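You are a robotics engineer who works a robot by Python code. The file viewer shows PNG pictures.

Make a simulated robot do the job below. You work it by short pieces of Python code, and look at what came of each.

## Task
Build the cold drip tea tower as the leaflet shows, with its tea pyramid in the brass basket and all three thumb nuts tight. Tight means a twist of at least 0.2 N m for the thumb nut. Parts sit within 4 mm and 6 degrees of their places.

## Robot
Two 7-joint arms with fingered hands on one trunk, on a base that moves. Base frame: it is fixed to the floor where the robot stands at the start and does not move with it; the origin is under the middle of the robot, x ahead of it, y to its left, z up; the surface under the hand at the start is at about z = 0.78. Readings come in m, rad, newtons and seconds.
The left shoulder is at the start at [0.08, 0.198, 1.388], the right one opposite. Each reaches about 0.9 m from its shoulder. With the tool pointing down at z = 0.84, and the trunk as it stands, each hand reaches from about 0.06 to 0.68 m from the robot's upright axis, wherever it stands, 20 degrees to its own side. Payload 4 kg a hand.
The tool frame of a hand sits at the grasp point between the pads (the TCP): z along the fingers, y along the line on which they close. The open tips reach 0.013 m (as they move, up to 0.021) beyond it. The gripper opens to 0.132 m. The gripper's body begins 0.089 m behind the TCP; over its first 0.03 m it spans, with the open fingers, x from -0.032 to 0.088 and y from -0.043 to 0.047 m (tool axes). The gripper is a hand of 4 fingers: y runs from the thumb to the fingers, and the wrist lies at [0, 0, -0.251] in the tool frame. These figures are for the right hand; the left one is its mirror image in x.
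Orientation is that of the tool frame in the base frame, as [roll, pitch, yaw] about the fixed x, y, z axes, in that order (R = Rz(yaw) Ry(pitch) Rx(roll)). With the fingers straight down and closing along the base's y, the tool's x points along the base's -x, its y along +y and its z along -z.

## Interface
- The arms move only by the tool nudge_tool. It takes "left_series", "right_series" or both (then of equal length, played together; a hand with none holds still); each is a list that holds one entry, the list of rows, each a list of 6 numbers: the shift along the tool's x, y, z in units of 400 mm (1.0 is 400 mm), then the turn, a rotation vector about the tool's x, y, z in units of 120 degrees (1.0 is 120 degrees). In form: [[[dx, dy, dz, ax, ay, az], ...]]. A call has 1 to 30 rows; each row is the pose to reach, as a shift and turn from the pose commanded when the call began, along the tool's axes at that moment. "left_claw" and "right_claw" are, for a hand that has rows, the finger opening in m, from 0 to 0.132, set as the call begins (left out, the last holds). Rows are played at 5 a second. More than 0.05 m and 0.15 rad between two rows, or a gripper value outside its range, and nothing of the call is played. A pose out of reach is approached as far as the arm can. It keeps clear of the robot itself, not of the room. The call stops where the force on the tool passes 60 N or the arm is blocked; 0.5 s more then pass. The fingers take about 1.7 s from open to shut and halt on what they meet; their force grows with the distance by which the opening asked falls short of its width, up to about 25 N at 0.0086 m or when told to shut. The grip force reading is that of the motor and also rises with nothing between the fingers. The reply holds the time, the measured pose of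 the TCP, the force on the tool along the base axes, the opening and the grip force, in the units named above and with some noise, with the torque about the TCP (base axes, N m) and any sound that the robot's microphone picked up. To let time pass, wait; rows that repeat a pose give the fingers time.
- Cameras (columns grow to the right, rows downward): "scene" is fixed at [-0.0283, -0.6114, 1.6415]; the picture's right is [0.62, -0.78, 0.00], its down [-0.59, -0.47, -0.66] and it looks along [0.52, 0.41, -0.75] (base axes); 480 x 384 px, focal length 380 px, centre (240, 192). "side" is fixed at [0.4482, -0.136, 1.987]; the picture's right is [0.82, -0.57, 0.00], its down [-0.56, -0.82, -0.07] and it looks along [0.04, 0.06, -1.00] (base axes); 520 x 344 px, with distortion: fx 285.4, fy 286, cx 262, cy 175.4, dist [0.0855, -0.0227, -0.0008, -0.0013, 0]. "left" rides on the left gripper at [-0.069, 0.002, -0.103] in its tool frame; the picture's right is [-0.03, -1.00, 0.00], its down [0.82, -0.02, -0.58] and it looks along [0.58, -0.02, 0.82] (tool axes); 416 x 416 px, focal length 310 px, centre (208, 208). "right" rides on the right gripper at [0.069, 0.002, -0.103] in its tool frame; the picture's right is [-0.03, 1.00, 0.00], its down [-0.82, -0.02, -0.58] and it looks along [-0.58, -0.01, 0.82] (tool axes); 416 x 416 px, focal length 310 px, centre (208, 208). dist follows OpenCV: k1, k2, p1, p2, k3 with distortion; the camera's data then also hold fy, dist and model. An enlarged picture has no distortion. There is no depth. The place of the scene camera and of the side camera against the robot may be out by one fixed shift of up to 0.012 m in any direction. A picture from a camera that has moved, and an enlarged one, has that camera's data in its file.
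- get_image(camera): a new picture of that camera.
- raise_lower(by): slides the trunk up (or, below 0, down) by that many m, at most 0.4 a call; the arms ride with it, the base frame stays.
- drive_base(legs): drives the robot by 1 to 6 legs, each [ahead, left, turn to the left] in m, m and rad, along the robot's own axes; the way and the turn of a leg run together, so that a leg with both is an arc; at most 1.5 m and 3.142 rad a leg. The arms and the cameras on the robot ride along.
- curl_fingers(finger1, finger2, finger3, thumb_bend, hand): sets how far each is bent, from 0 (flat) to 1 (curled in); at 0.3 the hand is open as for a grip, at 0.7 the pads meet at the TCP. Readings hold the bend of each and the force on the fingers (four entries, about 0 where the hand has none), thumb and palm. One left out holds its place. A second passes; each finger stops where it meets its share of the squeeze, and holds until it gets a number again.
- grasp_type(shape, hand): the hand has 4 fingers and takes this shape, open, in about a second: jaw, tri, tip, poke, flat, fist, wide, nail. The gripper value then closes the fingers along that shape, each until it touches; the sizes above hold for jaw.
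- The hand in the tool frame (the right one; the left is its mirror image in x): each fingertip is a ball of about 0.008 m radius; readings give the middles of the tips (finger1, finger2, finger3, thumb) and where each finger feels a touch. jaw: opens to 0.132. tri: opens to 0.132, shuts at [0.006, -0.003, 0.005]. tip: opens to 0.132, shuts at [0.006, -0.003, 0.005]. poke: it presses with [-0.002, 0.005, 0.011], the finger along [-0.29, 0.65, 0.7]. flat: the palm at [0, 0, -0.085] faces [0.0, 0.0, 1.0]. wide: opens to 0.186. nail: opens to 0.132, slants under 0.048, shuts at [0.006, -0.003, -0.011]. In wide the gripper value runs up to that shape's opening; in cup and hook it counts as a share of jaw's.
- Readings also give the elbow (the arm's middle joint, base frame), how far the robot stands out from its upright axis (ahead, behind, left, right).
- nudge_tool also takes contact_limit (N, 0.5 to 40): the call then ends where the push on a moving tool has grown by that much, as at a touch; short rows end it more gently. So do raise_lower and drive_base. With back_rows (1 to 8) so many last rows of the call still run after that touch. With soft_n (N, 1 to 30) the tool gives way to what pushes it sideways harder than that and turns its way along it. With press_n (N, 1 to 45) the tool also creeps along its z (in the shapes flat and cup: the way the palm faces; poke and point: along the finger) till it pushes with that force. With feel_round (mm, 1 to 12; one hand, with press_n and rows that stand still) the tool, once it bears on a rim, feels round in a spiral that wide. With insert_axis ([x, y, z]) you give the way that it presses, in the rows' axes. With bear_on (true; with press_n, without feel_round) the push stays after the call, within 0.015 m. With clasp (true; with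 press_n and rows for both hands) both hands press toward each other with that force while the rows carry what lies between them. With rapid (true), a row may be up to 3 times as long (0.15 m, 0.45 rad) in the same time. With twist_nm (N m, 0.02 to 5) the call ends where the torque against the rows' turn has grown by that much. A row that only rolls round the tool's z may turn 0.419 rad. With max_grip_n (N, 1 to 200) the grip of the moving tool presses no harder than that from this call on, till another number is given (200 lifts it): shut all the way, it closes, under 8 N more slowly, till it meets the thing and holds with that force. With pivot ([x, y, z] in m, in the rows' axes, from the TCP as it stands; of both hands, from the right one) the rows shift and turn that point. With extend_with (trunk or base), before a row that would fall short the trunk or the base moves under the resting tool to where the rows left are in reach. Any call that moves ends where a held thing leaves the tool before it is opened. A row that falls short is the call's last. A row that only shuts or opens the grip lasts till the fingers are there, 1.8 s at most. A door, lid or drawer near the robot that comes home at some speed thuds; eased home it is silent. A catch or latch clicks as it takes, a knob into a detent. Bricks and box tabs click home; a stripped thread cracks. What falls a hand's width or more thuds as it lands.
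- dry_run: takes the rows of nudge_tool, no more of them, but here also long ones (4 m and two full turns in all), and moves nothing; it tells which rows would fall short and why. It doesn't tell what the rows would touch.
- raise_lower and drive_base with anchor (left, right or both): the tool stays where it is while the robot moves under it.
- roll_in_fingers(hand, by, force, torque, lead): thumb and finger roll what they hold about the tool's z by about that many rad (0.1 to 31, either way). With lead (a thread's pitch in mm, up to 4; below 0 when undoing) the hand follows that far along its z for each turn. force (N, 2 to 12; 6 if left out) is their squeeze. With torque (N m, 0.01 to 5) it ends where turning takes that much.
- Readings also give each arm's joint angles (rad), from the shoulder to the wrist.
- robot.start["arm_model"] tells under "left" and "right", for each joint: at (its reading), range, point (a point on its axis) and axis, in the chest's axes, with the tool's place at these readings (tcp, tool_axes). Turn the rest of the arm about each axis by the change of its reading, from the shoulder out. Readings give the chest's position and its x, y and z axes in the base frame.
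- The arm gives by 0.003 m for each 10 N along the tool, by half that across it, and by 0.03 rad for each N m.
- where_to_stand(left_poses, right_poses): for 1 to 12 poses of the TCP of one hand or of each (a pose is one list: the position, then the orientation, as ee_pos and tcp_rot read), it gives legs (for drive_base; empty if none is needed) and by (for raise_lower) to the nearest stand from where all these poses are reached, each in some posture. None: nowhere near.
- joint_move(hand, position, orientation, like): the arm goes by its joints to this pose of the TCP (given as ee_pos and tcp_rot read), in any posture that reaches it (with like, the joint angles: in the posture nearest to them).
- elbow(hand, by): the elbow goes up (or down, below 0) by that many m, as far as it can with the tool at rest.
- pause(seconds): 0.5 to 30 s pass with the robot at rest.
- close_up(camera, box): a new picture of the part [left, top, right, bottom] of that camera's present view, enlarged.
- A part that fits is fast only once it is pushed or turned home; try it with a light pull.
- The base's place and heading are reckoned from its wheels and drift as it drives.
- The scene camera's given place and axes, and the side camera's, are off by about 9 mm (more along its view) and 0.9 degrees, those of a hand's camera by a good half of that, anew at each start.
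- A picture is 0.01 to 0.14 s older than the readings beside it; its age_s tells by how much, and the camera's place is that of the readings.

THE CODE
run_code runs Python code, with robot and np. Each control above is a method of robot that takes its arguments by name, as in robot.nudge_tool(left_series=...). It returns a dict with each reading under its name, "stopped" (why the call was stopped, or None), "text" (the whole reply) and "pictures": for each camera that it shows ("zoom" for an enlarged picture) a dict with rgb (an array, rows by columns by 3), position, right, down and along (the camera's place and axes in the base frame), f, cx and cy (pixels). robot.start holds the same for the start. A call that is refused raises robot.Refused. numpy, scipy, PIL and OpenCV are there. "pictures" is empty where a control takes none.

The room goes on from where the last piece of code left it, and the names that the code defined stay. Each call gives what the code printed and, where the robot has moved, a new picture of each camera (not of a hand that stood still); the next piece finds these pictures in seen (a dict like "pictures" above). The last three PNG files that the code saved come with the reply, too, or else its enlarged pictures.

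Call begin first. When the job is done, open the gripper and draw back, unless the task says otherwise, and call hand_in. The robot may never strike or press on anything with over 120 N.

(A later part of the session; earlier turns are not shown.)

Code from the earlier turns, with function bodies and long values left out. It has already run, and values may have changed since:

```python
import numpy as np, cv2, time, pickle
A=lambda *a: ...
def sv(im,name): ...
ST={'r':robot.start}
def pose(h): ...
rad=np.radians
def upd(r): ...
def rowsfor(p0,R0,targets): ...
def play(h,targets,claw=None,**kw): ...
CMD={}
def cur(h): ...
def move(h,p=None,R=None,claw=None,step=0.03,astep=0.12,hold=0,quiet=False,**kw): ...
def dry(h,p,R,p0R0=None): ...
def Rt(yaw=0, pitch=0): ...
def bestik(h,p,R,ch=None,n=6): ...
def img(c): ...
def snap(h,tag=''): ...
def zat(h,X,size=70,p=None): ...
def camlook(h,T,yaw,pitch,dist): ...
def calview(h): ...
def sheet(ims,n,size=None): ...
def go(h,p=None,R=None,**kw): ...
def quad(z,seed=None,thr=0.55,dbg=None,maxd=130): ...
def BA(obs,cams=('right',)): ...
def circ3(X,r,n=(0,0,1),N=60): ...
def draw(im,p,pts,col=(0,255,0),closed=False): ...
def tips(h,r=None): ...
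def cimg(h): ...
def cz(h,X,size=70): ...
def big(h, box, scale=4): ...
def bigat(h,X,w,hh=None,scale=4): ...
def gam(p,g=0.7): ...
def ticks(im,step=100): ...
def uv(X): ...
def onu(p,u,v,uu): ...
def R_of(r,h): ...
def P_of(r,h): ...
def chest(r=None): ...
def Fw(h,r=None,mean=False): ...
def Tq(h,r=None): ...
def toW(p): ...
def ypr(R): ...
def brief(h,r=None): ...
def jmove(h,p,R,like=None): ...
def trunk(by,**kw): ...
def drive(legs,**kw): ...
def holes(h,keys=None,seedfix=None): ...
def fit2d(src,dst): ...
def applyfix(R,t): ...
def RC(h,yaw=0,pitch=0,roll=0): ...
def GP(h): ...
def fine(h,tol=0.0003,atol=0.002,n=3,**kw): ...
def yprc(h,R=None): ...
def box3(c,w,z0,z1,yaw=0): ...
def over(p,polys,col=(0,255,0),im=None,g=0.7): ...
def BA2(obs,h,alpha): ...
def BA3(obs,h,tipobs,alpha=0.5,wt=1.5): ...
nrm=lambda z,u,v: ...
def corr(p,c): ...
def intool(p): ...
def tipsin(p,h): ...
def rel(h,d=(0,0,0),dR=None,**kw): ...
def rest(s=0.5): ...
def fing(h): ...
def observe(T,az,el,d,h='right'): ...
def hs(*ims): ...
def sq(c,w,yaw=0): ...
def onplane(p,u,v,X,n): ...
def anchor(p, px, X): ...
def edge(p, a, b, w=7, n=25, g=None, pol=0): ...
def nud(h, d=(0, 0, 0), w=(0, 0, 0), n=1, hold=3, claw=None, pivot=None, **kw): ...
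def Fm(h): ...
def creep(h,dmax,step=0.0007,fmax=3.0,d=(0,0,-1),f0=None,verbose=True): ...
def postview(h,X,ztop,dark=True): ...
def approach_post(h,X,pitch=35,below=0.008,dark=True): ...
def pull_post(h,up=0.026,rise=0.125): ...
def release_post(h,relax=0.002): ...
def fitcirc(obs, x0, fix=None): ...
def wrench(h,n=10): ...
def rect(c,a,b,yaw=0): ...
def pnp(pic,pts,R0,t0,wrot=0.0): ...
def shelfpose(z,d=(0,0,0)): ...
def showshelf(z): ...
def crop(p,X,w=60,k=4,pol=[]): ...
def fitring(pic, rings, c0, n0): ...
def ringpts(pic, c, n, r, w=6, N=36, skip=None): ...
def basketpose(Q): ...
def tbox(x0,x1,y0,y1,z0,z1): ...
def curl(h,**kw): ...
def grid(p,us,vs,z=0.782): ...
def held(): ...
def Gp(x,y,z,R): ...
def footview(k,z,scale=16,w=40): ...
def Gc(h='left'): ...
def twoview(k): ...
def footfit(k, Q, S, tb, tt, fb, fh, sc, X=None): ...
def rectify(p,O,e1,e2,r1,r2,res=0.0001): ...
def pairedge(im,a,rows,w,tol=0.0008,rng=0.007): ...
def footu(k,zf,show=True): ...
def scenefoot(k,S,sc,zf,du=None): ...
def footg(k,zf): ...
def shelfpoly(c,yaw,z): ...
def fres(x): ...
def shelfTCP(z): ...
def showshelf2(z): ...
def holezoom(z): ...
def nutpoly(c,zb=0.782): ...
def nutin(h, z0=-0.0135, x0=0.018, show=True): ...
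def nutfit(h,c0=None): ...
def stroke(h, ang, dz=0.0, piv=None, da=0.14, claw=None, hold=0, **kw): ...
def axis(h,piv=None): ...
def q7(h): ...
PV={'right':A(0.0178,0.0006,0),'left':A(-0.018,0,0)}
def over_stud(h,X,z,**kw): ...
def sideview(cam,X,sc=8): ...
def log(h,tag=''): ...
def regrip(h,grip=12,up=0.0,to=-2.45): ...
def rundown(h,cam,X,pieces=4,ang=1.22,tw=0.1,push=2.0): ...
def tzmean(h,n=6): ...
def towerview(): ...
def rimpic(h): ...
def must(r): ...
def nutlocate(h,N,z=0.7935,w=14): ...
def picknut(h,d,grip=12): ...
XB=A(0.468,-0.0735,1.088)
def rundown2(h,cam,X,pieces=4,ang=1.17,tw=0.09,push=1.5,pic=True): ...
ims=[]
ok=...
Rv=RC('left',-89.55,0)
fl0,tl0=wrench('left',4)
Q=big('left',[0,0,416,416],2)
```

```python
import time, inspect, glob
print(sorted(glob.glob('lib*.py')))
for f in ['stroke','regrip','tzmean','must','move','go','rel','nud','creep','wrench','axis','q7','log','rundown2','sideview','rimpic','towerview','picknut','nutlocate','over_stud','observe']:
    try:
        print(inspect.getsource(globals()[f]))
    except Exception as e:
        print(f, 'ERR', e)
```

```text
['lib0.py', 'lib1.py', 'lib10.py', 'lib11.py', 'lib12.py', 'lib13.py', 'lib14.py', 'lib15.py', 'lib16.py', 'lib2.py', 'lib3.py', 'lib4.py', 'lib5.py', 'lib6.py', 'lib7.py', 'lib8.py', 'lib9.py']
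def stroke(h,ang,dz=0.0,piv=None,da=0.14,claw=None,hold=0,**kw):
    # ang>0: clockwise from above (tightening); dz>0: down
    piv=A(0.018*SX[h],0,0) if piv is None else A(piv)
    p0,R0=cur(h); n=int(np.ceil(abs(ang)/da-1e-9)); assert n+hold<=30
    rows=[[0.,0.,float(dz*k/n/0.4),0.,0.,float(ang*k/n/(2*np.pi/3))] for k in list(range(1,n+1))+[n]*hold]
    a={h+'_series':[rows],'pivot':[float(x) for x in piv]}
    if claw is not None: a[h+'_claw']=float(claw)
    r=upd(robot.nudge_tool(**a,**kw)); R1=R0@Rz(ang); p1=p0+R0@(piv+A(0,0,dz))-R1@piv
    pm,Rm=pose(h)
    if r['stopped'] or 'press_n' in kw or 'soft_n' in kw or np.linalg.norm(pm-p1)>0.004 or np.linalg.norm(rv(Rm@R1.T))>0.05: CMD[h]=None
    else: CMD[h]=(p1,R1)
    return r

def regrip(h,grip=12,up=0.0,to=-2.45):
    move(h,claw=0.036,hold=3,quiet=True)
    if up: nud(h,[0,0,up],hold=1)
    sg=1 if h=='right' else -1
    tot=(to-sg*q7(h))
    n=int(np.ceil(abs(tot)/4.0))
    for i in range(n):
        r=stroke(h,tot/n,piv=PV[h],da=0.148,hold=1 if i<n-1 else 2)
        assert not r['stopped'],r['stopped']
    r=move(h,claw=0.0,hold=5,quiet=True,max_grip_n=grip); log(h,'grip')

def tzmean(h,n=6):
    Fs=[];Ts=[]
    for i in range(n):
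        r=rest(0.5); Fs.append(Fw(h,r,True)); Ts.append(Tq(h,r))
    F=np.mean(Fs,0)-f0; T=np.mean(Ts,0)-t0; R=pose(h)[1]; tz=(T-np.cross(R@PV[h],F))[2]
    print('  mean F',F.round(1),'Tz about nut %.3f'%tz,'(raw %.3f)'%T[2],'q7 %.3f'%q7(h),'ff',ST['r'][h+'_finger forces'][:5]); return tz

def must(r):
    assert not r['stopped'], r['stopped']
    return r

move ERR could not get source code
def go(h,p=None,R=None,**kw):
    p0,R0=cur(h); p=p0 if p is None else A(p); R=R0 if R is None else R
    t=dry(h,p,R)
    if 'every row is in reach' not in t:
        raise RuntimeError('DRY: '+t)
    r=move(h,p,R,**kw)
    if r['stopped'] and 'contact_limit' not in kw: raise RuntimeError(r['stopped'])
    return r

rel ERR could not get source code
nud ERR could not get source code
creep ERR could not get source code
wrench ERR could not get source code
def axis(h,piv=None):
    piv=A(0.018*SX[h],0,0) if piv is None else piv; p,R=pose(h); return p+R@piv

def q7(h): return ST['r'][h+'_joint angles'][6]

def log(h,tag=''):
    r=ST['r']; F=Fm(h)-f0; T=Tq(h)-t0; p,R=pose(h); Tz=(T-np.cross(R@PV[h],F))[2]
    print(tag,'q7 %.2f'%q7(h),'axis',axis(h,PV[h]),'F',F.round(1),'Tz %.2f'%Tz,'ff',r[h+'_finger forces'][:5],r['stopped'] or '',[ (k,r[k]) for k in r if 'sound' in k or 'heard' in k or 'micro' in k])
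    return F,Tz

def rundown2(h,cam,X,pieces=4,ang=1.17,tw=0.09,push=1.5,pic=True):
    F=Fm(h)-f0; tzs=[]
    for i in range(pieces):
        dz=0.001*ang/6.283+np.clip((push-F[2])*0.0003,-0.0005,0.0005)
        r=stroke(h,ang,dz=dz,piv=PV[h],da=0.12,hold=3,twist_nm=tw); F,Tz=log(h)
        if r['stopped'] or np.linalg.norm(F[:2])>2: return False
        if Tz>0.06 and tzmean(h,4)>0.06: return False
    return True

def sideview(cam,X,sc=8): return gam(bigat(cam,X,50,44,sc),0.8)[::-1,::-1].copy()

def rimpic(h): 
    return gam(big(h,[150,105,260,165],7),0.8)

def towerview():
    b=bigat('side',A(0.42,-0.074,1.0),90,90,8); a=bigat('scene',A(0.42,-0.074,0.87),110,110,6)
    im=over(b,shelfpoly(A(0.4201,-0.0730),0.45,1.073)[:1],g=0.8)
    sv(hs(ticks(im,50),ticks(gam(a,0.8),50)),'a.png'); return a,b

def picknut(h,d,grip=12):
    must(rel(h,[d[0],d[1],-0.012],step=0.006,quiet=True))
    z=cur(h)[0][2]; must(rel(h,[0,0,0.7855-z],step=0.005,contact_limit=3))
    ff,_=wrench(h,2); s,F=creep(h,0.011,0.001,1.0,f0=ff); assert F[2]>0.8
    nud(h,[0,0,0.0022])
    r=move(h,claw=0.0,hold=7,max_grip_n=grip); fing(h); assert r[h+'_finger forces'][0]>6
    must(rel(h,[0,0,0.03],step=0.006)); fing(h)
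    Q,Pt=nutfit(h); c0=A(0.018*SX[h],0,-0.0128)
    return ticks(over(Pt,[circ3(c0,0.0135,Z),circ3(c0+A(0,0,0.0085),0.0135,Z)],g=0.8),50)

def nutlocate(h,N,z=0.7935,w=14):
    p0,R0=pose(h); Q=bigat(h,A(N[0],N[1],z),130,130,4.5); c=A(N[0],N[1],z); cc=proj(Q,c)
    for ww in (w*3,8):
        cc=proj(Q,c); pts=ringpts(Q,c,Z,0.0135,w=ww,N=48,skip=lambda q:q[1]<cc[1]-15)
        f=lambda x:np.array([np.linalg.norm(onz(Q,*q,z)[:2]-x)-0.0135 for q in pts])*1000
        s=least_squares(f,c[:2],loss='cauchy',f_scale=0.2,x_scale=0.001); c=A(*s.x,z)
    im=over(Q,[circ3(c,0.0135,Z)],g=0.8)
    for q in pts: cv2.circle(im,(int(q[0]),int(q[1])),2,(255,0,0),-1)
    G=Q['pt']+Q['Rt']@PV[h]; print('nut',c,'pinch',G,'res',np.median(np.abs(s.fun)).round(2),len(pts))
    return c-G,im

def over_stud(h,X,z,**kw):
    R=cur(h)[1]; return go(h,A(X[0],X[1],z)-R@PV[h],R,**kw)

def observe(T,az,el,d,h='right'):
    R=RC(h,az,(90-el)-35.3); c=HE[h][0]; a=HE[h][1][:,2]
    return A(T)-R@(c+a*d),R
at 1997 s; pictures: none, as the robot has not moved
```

```python
import re
txt=''.join(open(f'lib{i}.py').read()+'\n' for i in range(17))
def src(name):
    ms=list(re.finditer(r'^def '+name+r'\(.*?(?=^\S|\Z)',txt,flags=re.S|re.M))
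    print(ms[-1].group(0) if ms else name+' none')
for f in ['move','rel','nud','creep','wrench','Fm','Fw','Tq','rest','brief','fing','trunk','drive','RC','GP','Gc','big','bigat','over','circ3','fitcirc','ringpts','intool','tipsin','nutfit','tri','anchor','onz','proj','jmove','dry','cur','pose','upd']:
    src(f)
brief()
```

```text
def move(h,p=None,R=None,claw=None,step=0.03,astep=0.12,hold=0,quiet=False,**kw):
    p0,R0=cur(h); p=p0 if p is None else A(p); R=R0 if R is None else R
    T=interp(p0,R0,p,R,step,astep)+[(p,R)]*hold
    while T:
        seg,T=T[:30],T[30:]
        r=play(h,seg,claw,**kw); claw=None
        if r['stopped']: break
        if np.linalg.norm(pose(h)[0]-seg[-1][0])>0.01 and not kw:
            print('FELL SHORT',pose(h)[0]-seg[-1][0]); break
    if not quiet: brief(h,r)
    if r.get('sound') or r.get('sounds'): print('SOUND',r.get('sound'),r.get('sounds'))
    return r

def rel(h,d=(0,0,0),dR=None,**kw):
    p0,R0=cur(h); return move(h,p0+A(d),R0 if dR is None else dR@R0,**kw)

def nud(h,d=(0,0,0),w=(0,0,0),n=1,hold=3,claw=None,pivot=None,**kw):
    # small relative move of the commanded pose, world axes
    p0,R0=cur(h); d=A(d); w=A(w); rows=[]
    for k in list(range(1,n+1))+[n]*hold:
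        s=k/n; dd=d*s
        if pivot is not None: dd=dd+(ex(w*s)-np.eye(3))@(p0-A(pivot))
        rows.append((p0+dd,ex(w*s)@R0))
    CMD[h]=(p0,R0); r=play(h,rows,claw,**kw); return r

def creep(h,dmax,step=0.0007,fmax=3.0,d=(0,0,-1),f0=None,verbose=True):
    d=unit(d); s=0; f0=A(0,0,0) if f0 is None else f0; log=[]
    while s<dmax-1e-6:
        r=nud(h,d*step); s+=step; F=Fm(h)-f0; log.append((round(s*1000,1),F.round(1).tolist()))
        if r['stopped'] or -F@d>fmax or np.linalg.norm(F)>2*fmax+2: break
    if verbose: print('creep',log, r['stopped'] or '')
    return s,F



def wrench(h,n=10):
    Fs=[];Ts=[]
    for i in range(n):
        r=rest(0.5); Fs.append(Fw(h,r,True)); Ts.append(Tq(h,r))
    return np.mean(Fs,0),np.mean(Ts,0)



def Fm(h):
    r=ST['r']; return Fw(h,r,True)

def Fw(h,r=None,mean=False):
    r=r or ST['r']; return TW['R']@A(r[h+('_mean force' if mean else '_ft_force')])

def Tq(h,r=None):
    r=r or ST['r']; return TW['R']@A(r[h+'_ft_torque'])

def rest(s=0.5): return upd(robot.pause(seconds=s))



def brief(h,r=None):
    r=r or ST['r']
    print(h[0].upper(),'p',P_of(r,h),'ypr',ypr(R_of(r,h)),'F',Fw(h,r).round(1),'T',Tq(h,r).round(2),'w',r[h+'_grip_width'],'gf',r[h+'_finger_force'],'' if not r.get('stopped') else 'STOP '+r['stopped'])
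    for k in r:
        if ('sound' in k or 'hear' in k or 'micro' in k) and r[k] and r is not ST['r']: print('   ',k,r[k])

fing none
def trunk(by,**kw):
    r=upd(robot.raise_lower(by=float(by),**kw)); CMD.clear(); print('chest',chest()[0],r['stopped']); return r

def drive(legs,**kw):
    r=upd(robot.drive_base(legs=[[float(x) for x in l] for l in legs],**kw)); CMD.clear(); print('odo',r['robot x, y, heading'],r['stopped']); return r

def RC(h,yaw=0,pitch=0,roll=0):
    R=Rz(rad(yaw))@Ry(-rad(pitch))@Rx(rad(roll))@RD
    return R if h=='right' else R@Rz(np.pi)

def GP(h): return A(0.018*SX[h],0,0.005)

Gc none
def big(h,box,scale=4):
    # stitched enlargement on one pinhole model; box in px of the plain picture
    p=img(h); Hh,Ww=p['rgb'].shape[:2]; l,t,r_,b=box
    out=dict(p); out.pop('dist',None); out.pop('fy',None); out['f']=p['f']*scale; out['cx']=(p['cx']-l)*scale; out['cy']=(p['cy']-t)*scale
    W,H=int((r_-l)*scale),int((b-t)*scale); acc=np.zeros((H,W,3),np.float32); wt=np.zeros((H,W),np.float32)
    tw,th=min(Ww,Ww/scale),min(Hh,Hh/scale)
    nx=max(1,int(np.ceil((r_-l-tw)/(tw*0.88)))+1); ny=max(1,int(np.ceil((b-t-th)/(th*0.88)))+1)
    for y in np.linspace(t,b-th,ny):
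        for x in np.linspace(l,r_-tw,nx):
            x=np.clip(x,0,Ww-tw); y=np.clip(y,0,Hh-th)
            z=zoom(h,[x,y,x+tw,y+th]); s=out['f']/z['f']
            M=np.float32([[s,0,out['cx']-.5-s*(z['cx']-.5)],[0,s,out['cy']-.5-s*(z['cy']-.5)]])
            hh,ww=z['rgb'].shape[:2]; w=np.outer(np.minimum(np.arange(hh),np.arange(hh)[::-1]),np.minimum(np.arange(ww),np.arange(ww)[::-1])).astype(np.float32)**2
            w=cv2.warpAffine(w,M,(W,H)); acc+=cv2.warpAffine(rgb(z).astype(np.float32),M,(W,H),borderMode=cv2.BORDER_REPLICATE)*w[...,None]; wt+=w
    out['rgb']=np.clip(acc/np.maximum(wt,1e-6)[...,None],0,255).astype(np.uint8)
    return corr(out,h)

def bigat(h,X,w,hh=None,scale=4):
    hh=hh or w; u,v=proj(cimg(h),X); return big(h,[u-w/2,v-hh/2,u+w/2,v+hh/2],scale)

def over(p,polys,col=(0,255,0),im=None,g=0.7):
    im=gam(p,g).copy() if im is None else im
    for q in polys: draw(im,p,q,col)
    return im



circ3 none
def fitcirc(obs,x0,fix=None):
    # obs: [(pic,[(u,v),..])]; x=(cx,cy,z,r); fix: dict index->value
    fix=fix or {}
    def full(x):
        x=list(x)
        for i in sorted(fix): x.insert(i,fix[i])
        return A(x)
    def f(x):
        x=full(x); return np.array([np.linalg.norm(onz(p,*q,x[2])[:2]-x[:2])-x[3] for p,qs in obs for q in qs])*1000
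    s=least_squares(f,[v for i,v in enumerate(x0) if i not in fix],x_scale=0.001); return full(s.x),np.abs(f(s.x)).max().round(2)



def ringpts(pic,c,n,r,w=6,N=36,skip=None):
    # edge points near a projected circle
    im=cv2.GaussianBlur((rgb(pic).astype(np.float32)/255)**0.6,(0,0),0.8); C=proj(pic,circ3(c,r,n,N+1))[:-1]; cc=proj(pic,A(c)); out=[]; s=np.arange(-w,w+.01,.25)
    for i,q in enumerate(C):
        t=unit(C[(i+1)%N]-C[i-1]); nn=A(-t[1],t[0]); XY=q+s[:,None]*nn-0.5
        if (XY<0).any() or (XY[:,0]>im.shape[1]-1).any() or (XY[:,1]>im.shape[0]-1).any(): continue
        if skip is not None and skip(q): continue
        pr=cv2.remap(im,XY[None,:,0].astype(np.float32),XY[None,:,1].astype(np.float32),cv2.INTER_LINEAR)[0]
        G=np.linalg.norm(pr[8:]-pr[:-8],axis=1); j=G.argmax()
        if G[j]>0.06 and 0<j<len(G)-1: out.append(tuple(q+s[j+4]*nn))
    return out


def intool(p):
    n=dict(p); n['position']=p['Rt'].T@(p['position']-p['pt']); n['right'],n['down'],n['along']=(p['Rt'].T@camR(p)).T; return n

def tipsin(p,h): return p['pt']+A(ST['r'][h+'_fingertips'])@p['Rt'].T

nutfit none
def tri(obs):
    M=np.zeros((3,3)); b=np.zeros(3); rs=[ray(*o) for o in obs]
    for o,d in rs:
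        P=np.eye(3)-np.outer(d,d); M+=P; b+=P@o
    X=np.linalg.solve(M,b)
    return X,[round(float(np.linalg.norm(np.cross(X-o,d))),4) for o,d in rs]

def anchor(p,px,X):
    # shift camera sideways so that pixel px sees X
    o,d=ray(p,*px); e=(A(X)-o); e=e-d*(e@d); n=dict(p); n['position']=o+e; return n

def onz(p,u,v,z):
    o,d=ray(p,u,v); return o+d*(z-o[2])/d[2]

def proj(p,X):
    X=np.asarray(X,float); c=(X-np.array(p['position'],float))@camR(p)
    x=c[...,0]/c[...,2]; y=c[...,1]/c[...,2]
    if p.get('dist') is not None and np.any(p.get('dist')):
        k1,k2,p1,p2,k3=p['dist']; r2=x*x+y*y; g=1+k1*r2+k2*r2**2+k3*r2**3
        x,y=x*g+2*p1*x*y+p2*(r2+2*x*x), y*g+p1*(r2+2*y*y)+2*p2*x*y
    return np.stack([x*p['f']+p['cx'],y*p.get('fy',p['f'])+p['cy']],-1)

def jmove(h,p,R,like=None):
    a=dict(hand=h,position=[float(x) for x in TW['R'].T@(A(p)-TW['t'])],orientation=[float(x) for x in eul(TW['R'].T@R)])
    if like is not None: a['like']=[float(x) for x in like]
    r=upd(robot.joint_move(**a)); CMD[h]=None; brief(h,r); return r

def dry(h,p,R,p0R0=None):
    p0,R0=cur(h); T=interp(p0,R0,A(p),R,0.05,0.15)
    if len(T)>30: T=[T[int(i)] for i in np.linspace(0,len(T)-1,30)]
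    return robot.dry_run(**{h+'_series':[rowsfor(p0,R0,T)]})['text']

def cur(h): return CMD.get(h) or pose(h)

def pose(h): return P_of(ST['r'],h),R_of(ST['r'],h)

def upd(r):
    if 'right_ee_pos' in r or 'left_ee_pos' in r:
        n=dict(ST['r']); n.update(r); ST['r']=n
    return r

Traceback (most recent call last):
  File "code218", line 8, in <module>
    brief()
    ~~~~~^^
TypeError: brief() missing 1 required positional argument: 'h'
at 1997 s; pictures: none, as the robot has not moved
```

```python
rest(0.5); brief('right'); brief('left'); log('right','open')
print(yprc('right',pose('right')[1]) if 'yprc' in globals() else '')
r=move('right',claw=0,hold=8,max_grip_n=24); log('right','grip'); tzmean('right',4)
print('left F',(Fm('left')-fl0).round(1), ST['r']['left_finger forces'])
```

```text
R p [ 0.458  -0.0578  1.0741] ypr [124.97  -0.23   0.38] F [ 0.5 -0.2  0.2] T [ 0.03 -0.    0.02] w 0.0364 gf 0.0 
L p [0.3762 0.0417 1.0726] ypr [90.14 -0.   -0.03] F [0.3 0.8 0.8] T [ 0.03 -0.02 -0.01] w 0.0019 gf 0.1 
open q7 -1.21 axis [ 0.4682 -0.0731  1.0742] F [0.  0.3 0.6] Tz 0.00 ff [0.0, 0.0, 0.0, 0.1, 0.0]  []
[124.97  -0.23   0.38]
R p [ 0.4583 -0.0578  1.0742] ypr [124.97  -0.23   0.32] F [0.2 0.6 0.4] T [-0.02 -0.03 -0.03] w 0.01 gf 23.7 
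grip q7 -1.21 axis [ 0.4686 -0.0731  1.0743] F [0.3 0.1 0.6] Tz -0.05 ff [21.3, 0.0, 0.0, 0.0, 21.7]  []
  mean F [1.  0.2 1. ] Tz about nut -0.020 (raw -0.002) q7 -1.208 ff [21.1, 0.0, 0.0, 0.0, 21.9]
left F [ 0.1  0.9 -0.1] [0.0, 0.2, 0.4, 0.0, 0.0, 0.0]
at 2002 s; pictures: scene, right, side
```

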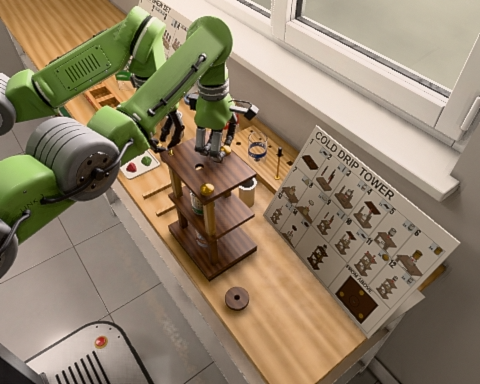

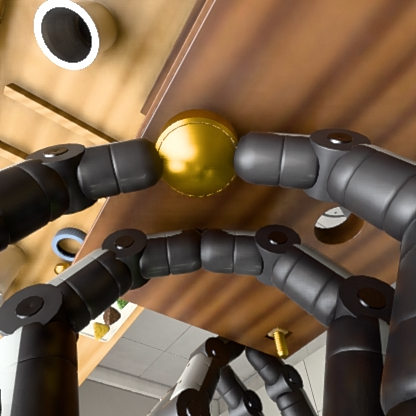

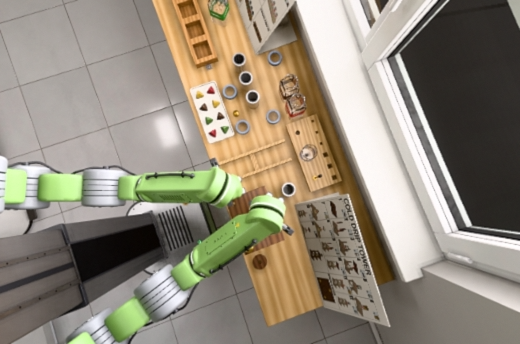

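```python
def tstep(h,a=0.1,o='left',fo=None,n=4,dz=None):
    r=stroke(h,a,dz=(0.001*a/6.283 if dz is None else dz),piv=PV[h],da=0.02,hold=2); must(r)
    tz=tzmean(h,n); print('    other F',(Fm(o)-(fl0 if fo is None else fo)).round(1),ST['r'][o+'_finger forces'][:5],'axis',axis(h,PV[h]).round(4),'yaw',yprc(h,pose(h)[1])[0]); return tz
nud('right',[0,0,-0.0002])
for i in range(5):
    tz=tstep('right',0.1)
    if abs(tz)>0.2: break
```

```text
mean F [ 1.  -0.9  2.7] Tz about nut 0.155 (raw 0.162) q7 -1.117 ff [22.6, 0.0, 0.0, 0.1, 23.2]
    other F [-0.1  1.3 -0.2] [0.0, 0.7, 0.4, 0.1, 0.0] axis [ 0.4682 -0.073   1.075 ] yaw 119.41
  mean F [ 0.4 -1.   2.8] Tz about nut 0.178 (raw 0.177) q7 -1.021 ff [23.1, 0.1, 0.1, 0.0, 23.4]
    other F [ 0.   1.8 -0.3] [0.0, 0.7, 0.5, 0.0, 0.0] axis [ 0.4688 -0.0736  1.0742] yaw 113.74
  mean F [ 2.9  0.6 17.4] Tz about nut 0.005 (raw 0.060) q7 -0.930 ff [10.5, 0.0, 0.0, 0.0, 11.4]
    other F [-0.1 -0.5  0.1] [0.1, 0.0, 0.1, 0.0, 0.1] axis [ 0.4713 -0.0725  1.0823] yaw 107.67
  mean F [ 3.   1.5 16.3] Tz about nut 0.006 (raw 0.065) q7 -0.840 ff [9.0, 0.0, 0.1, 0.1, 10.4]
    other F [ 0.3  0.2 -0.1] [0.1, 0.0, 0.0, 0.0, 0.0] axis [ 0.4701 -0.0718  1.0823] yaw 102.23
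  mean F [ 3.1  1.8 16.5] Tz about nut 0.006 (raw 0.065) q7 -0.749 ff [10.0, 0.0, 0.0, 0.1, 9.8]
    other F [ 0.1 -0.2 -0.1] [0.1, 0.1, 0.1, 0.0, 0.0] axis [ 0.4706 -0.0717  1.0826] yaw 96.61
at 2022 s; pictures: scene, right, side
```

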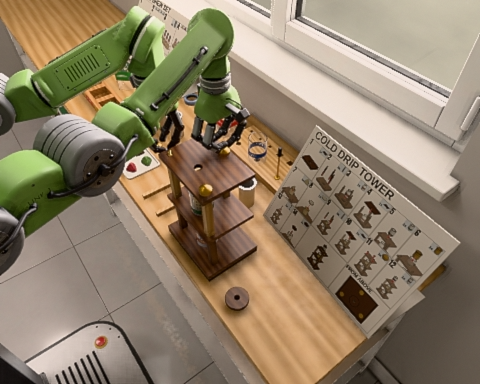

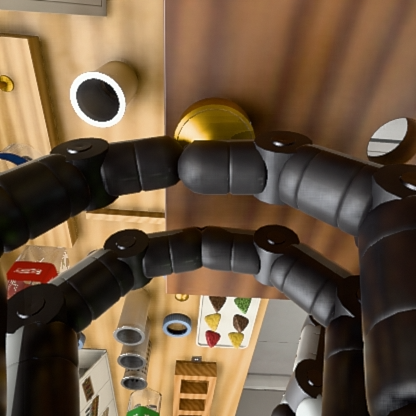

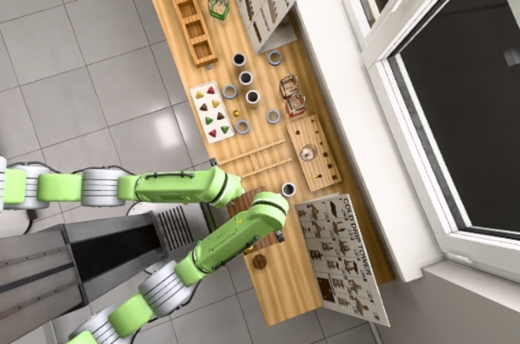

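```python
p,R=pose('right'); print(p, CMD.get('right'))
CMD['right']=None
r=rel('right',[0,0,0.012],step=0.004); log('right','up')
r=move('right',claw=0.036,hold=5); log('right','open')
print('left F',(Fm('left')-fl0).round(1), ST['r']['left_finger forces'])
print(A(ST['r']['right_fingertips']))
a,b=towerview()
```

```text
[ 0.4689 -0.0533  1.0823] (array([ 0.4697, -0.0542,  1.0821]), array([[ 0.1082, -0.9941,  0.0121],
       [-0.9941, -0.1083, -0.0098],
       [ 0.011 , -0.011 , -0.9999]]))
R p [ 0.4673 -0.0542  1.0862] ypr [96.5  -0.4   0.09] F [1.5 0.1 3. ] T [-0.04 -0.    0.01] w 0.0 gf 5.1 
up q7 -0.77 axis [ 0.469  -0.0726  1.0863] F [ 3.   1.9 16.7] Tz -0.06 ff [2.3, 0.0, 0.1, 0.0, 0.0]  []
R p [ 0.4671 -0.0545  1.0859] ypr [96.5  -0.29  0.09] F [-0.3  0.  -0.4] T [-0.01  0.02 -0.04] w 0.0362 gf 0.1 
open q7 -0.77 axis [ 0.4688 -0.0728  1.086 ] F [0.3 0.  1. ] Tz -0.06 ff [0.0, 0.0, 0.1, 0.0, 0.0]  []
left F [-0.1  0.3 -0.3] [0.0, 0.1, 0.2, 0.0, 0.0, 0.0]
[[ 0.0177  0.0266 -0.0113]
 [-0.0177  0.0259 -0.0102]
 [-0.0177 -0.0261 -0.0107]
 [ 0.0178 -0.0267 -0.0101]]
at 2026 s; pictures: scene, right, side, a.png
```

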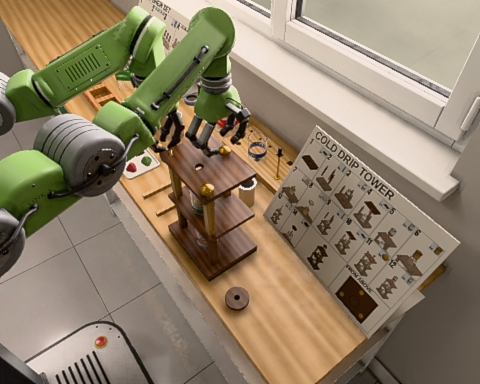

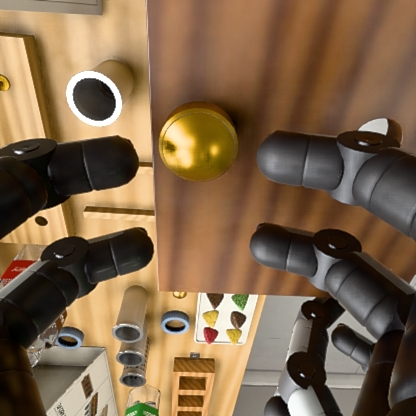

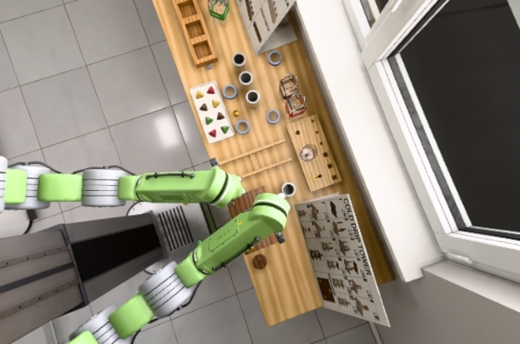

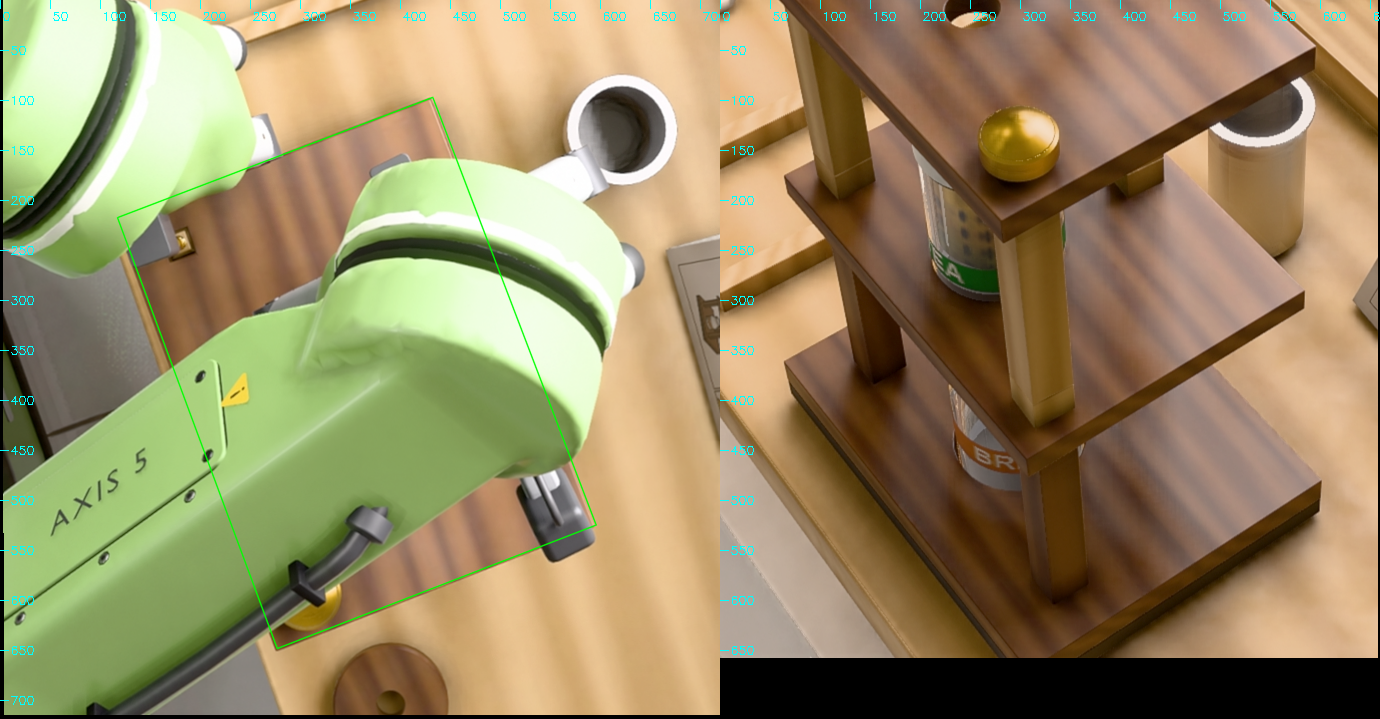

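```python
must(stroke('right',-0.5,piv=PV['right'],da=0.12,hold=2))
d,im=nutlocate('right',A(0.4685,-0.0735),z=1.0859); print(d); sv(ticks(im,50),'a.png')
```

```text
nut [ 0.4687 -0.0734  1.0859] pinch [ 0.468  -0.0735  1.0859] res 0.14 23
[ 0.0007  0.0001 -0.    ]
at 2027 s; pictures: scene, right, side, a.png
```

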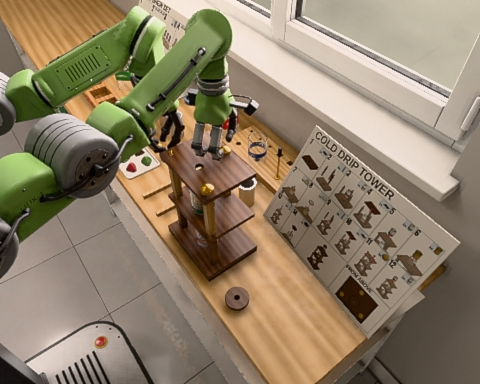

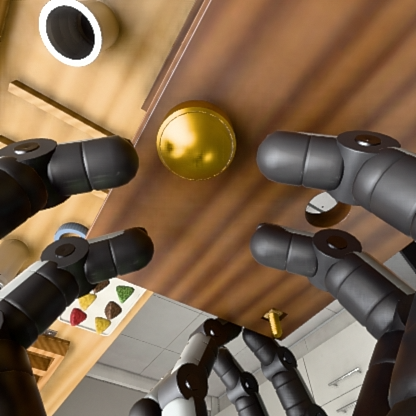

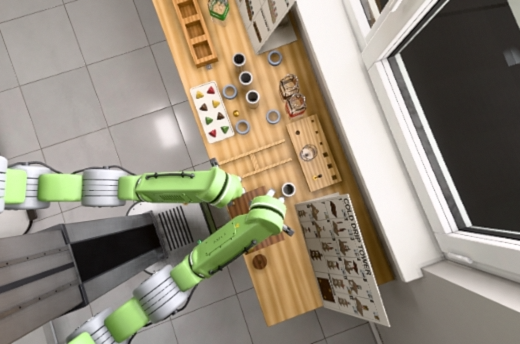

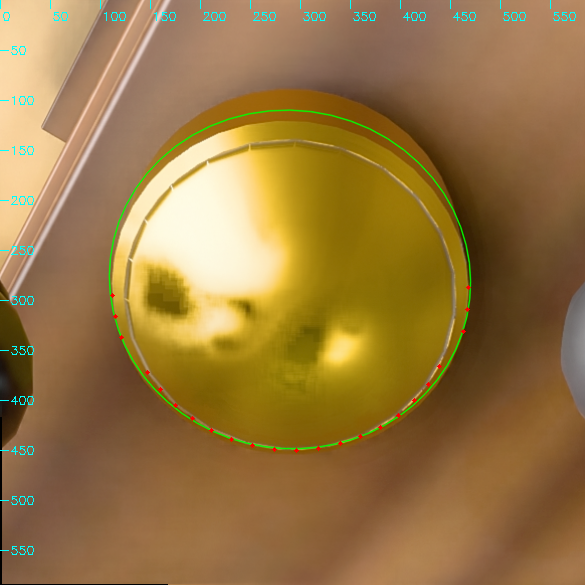

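```python
must(rel('right',[0.0003,0,-0.011],step=0.004))
ff,_=wrench('right',2); s,F=creep('right',0.009,0.001,1.0,f0=ff); brief('right')
print('left F',(Fm('left')-fl0).round(1))
```

```text
R p [ 0.4589 -0.0598  1.0747] ypr [124.74  -0.     0.32] F [0.6 0.4 0.9] T [-0.02  0.01  0.03] w 0.0362 gf 0.0 
creep [(1.0, [-0.4, 0.3, 0.0]), (2.0, [-0.3, 0.5, 0.2]), (3.0, [0.2, 0.2, -0.0]), (4.0, [-0.2, 0.3, -0.2]), (5.0, [-0.3, 0.4, 0.1]), (6.0, [-0.4, -0.0, 0.6]), (7.0, [-0.1, 0.6, 3.1])] 
R p [ 0.4598 -0.0585  1.0683] ypr [124.74  -0.06   0.21] F [ 0.4 -0.6  3.7] T [0.01 0.02 0.01] w 0.0364 gf 0.1 
left F [ 0.1  0.3 -0.1]
at 2036 s; pictures: scene, right, side
```

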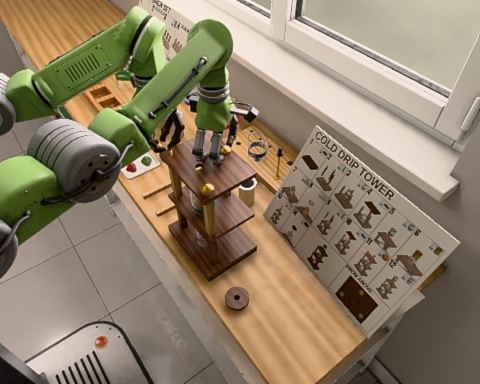

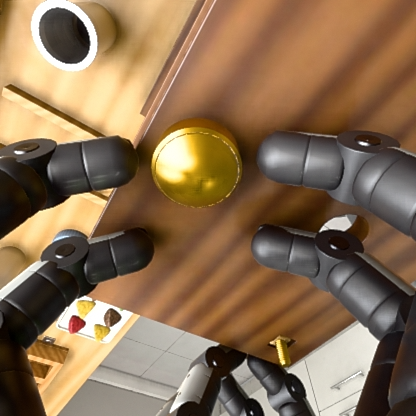

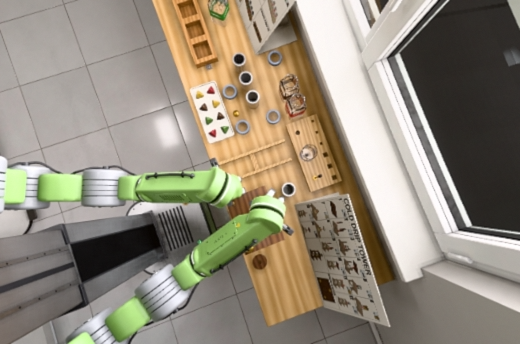

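```python
nud('right',[0,0,0.0024]); f0,t0=wrench('right',6); print(f0,t0)
r=move('right',claw=0,hold=8,max_grip_n=24); log('right','grip'); tzmean('right',4)
def tstep(h,a=0.1,o='left',fo=None,n=4,dz=None):
    r=stroke(h,a,dz=(0.001*a/6.283 if dz is None else dz),piv=PV[h],da=0.02,hold=2); must(r)
    tz=tzmean(h,n); F=Fm(h)-f0; print('    other F',(Fm(o)-(fl0 if fo is None else fo)).round(1),ST['r'][o+'_finger forces'][:5],'axis',axis(h,PV[h]).round(4),'yaw',yprc(h,pose(h)[1])[0])
    assert np.linalg.norm(F)<5 and ST['r'][h+'_finger forces'][0]>15
    return tz
for i in range(3):
    tz=tstep('right',0.08)
    if abs(tz)>0.27: break
```

```text
[-0.0945 -0.1015  0.2067] [-0.0028 -0.0093 -0.0017]
R p [ 0.4592 -0.0591  1.0709] ypr [124.51  -0.11   0.15] F [-0.4 -0.1  0.7] T [ 0.01 -0.01 -0.11] w 0.0085 gf 23.9 
grip q7 -1.20 axis [ 0.4693 -0.0745  1.0709] F [-0.   0.1 -0. ] Tz -0.11 ff [22.0, 0.0, 0.1, 0.0, 22.3]  []
  mean F [ 0.2  0.7 -0.1] Tz about nut -0.100 (raw -0.091) q7 -1.201 ff [22.0, 0.0, 0.0, 0.1, 22.2]
  mean F [ 0.7  0.5 -0.2] Tz about nut 0.017 (raw 0.032) q7 -1.131 ff [21.1, 0.0, 0.0, 0.1, 21.8]
    other F [-0.   0.4 -0.3] [0.0, 0.1, 0.3, 0.1, 0.0] axis [ 0.4687 -0.0748  1.07  ] yaw 120.5
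  mean F [0.9 0.1 1.4] Tz about nut 0.118 (raw 0.134) q7 -1.063 ff [21.1, 0.0, 0.1, 0.1, 21.9]
    other F [-0.5  0.9 -0.2] [0.1, 0.2, 0.6, 0.0, 0.1] axis [ 0.4693 -0.0749  1.0707] yaw 116.21
  mean F [ 0.3 -0.4 -0.1] Tz about nut 0.146 (raw 0.149) q7 -0.972 ff [21.5, 0.0, 0.0, 0.0, 21.7]
    other F [-0.   0.7  0.1] [0.1, 0.5, 0.4, 0.0, 0.0] axis [ 0.4696 -0.0746  1.0694] yaw 111.51
at 2055 s; pictures: scene, right, side
```

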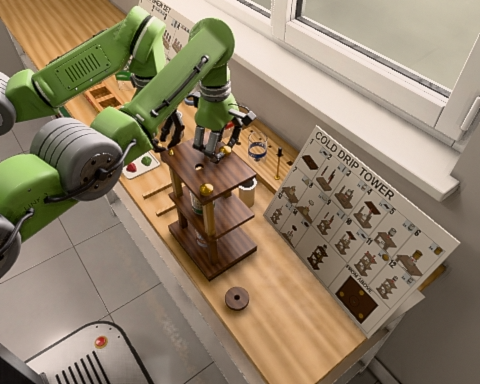

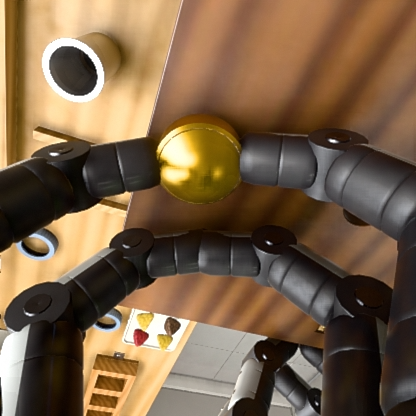

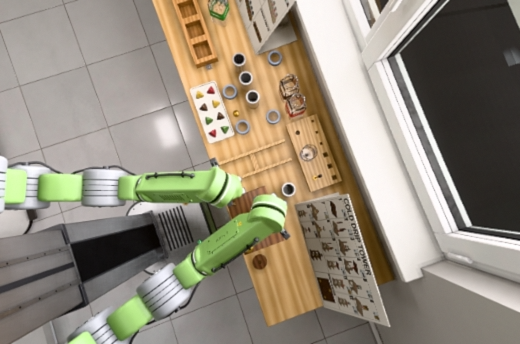

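```python
for i in range(6):
    tz=tstep('right',0.1)
    if abs(tz)>0.28: break
```

```text
mean F [ 0.2 -1.  -0.1] Tz about nut 0.209 (raw 0.207) q7 -0.885 ff [22.7, 0.0, 0.0, 0.0, 22.5]
    other F [-0.1  1.3 -0.6] [0.0, 1.0, 0.4, 0.0, 0.1] axis [ 0.4689 -0.0746  1.0696] yaw 106.12
  mean F [-0.4 -1.5 -0.1] Tz about nut 0.298 (raw 0.287) q7 -0.789 ff [23.2, 0.0, 0.0, 0.0, 22.5]
    other F [ 0.4  2.3 -0.4] [0.0, 1.4, 0.4, 0.1, 0.0] axis [ 0.4688 -0.0736  1.07  ] yaw 100.16
at 2063 s; pictures: scene, right, side
```

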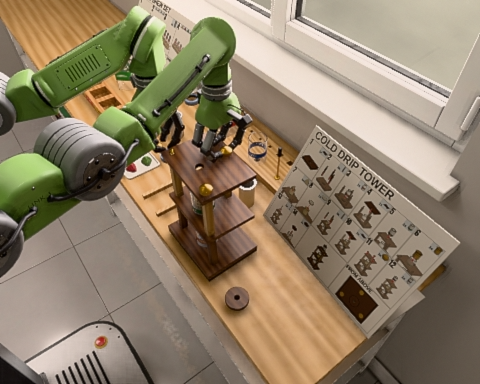

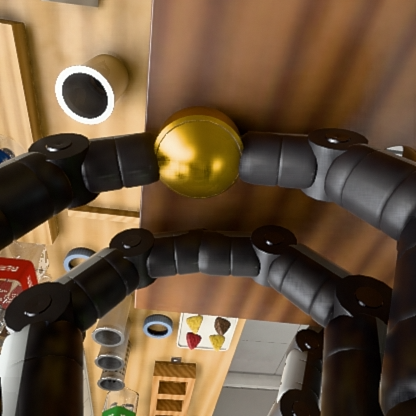

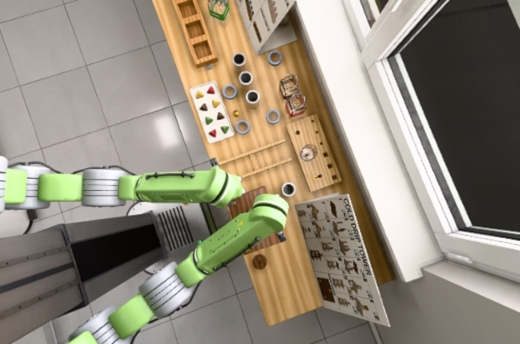

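```python
tzmean('right',10)
must(stroke('right',-0.12,piv=PV['right'],da=0.03,hold=2)); tzmean('right',3)
nud('right',[0,0,0.001],claw=0.038,hold=6); log('right','open'); tzmean('right',6)
must(rel('right',[0,0,0.043],step=0.008)); assert pose('right')[0][2]>1.11
print('left F',(Fm('left')-fl0).round(1), ST['r']['left_finger forces'])
```

```text
mean F [-0.  -1.2 -0.1] Tz about nut 0.212 (raw 0.209) q7 -0.787 ff [23.5, 0.0, 0.0, 0.1, 23.2]
  mean F [-0.1  0.4 -0.1] Tz about nut 0.029 (raw 0.028) q7 -0.892 ff [22.1, 0.0, 0.1, 0.0, 22.0]
open q7 -0.90 axis [ 0.4693 -0.0737  1.0722] F [-0.   0.2 -0.4] Tz -0.01 ff [0.0, 0.0, 0.0, 0.0, 0.0]  []
  mean F [-0.  -0.1 -0.3] Tz about nut -0.003 (raw -0.003) q7 -0.895 ff [0.0, 0.0, 0.0, 0.0, 0.0]
R p [ 0.465  -0.0559  1.1144] ypr [106.52  -0.11   0.15] F [-0.3 -0.6 -0.2] T [0.   0.02 0.01] w 0.0385 gf 0.2 
left F [ 0.1  0.6 -0.5] [0.0, 0.2, 0.4, 0.0, 0.0, 0.1]
at 2077 s; pictures: scene, right, side
```

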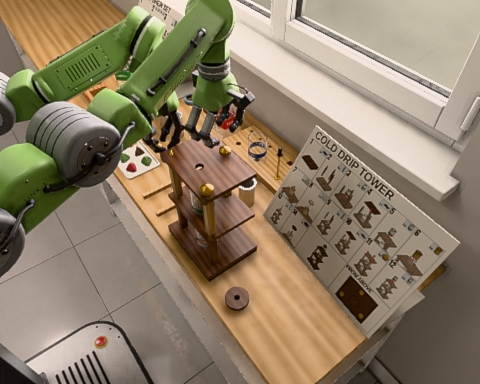

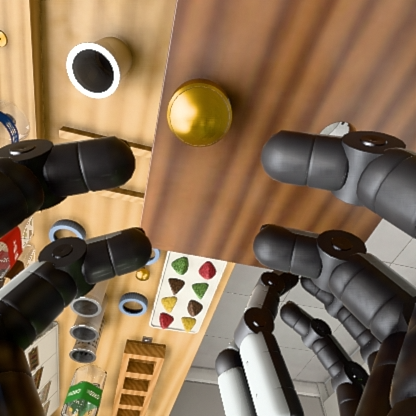

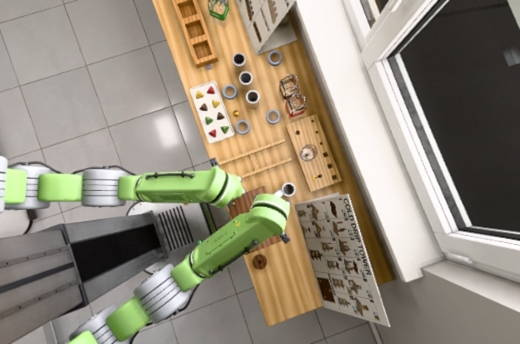

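```python
must(stroke('right',-0.32,piv=PV['right'],da=0.1,hold=1))
must(rel('right',[0,0,-0.03],step=0.008)); print(axis('right',PV['right']))
must(rel('right',[0,0,-0.0143],step=0.004,contact_limit=3)); log('right','down')
f0,t0=wrench('right',8); print(f0,t0)
r=move('right',claw=0,hold=8,max_grip_n=24); log('right','grip'); tzmean('right',4)
for i in range(4):
    tz=tstep('right',0.1,n=6)
    if abs(tz)>0.3: break
```

```text
R p [ 0.4582 -0.0597  1.0842] ypr [124.74  -0.06   0.26] F [ 0.5  0.5 -0.4] T [-0.02 -0.01 -0.03] w 0.0385 gf 0.0 
[ 0.4684 -0.075   1.0842]
R p [ 0.4585 -0.0589  1.07  ] ypr [124.74  -0.06   0.26] F [-0.1  0.8  0.5] T [-0.    0.01 -0.02] w 0.0385 gf 0.0 
down q7 -1.19 axis [ 0.4687 -0.0742  1.07  ] F [-0.4 -0.  -0.3] Tz -0.01 ff [0.0, 0.1, 0.0, 0.0, 0.1]  []
[0.0017 0.0998 0.0725] [0.003  0.0137 0.0088]
R p [ 0.4587 -0.0593  1.071 ] ypr [124.51  -0.06   0.32] F [ 1.   0.9 -0.6] T [ 0.   -0.02 -0.13] w 0.0092 gf 24.1 
grip q7 -1.19 axis [ 0.4688 -0.0747  1.071 ] F [-0.   0.1 -0. ] Tz -0.14 ff [21.4, 0.0, 0.0, 0.0, 21.8]  []
  mean F [ 0.2  0.6 -0.1] Tz about nut -0.101 (raw -0.091) q7 -1.192 ff [21.2, 0.0, 0.1, 0.1, 21.4]
  mean F [ 0.4 -0.2 -0. ] Tz about nut 0.066 (raw 0.071) q7 -1.101 ff [20.9, 0.0, 0.1, 0.1, 21.5]
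    other F [-0.6  0.3 -0.1] [0.1, 0.1, 0.4, 0.0, 0.0] axis [ 0.469  -0.0735  1.0699] yaw 119.3
  mean F [ 0.6 -0.2  0.1] Tz about nut 0.016 (raw 0.025) q7 -1.012 ff [21.8, 0.1, 0.0, 0.1, 22.3]
    other F [0.2 0.6 0. ] [0.0, 0.0, 0.3, 0.0, 0.0] axis [ 0.469  -0.0739  1.0694] yaw 113.8
  mean F [ 0.5 -0.3  1.7] Tz about nut 0.181 (raw 0.188) q7 -0.920 ff [22.4, 0.0, 0.0, 0.0, 22.6]
    other F [ 0.2  1.  -0.2] [0.1, 0.8, 0.1, 0.1, 0.1] axis [ 0.4684 -0.0742  1.0692] yaw 108.07
  mean F [ 0.2 -0.9  0.4] Tz about nut 0.127 (raw 0.126) q7 -0.824 ff [23.0, 0.1, 0.1, 0.0, 23.0]
    other F [-0.7  0.9 -0.1] [0.1, 0.7, 0.4, 0.0, 0.0] axis [ 0.4699 -0.0732  1.0698] yaw 102.45
at 2109 s; pictures: scene, right, side
```

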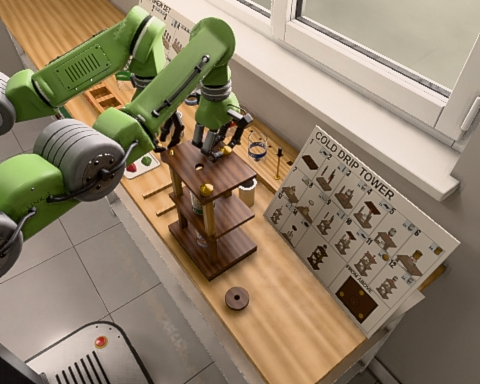

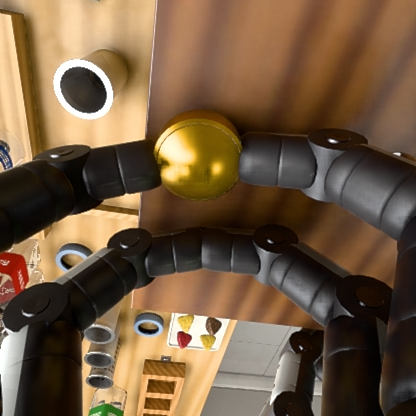

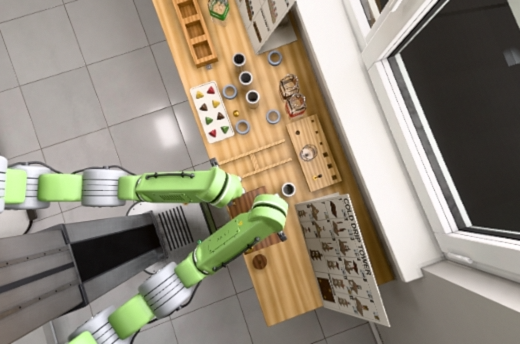

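```python
def tlog(h,a=0.1,o='left',fo=None,n=6,da=0.02):
    r=stroke(h,a,dz=0.001*a/6.283*0.5,piv=PV[h],da=da,hold=1); must(r); R=pose(h)[1]
    tzs=[(Tq(h)-t0-np.cross(R@PV[h],Fw(h)-f0))[2]]; Fs=[]
    for i in range(n):
        r=rest(0.5); F=Fw(h,r,True)-f0; Fs.append(F); tzs.append((Tq(h,r)-t0-np.cross(R@PV[h],F))[2])
    F=np.mean(Fs,0); Fo=Fm(o)-(fl0 if fo is None else fo)
    print('yaw %.1f'%yprc(h,pose(h)[1])[0],'Tz',np.round(tzs,2),'mean %.3f'%np.mean(tzs),'F',F.round(1),'oth',Fo.round(1),ST['r'][o+'_finger forces'][:5],'ff',ST['r'][h+'_finger forces'][0],'ax',axis(h,PV[h]).round(4))
    assert np.linalg.norm(F)<5 and ST['r'][h+'_finger forces'][0]>15
    return np.mean(tzs)
for i in range(4):
    tz=tlog('right',0.1)
    if abs(tz)>0.29: break
```

```text
yaw 97.0 Tz [0.25 0.27 0.29 0.32 0.28 0.25 0.31] mean 0.280 F [ 0.  -1.6  2.1] oth [0.3 2.1 0.2] [0.0, 1.2, 0.7, 0.0, 0.0] ff 24.5 ax [ 0.4697 -0.0734  1.0704]
yaw 91.3 Tz [0.33 0.27 0.33 0.31 0.28 0.29 0.31] mean 0.305 F [ 0.2 -1.8  0. ] oth [0.2 3.  0.3] [0.0, 1.7, 0.6, 0.0, 0.1] ff 24.9 ax [ 0.4702 -0.0737  1.0706]
at 2118 s; pictures: scene, right, side
```

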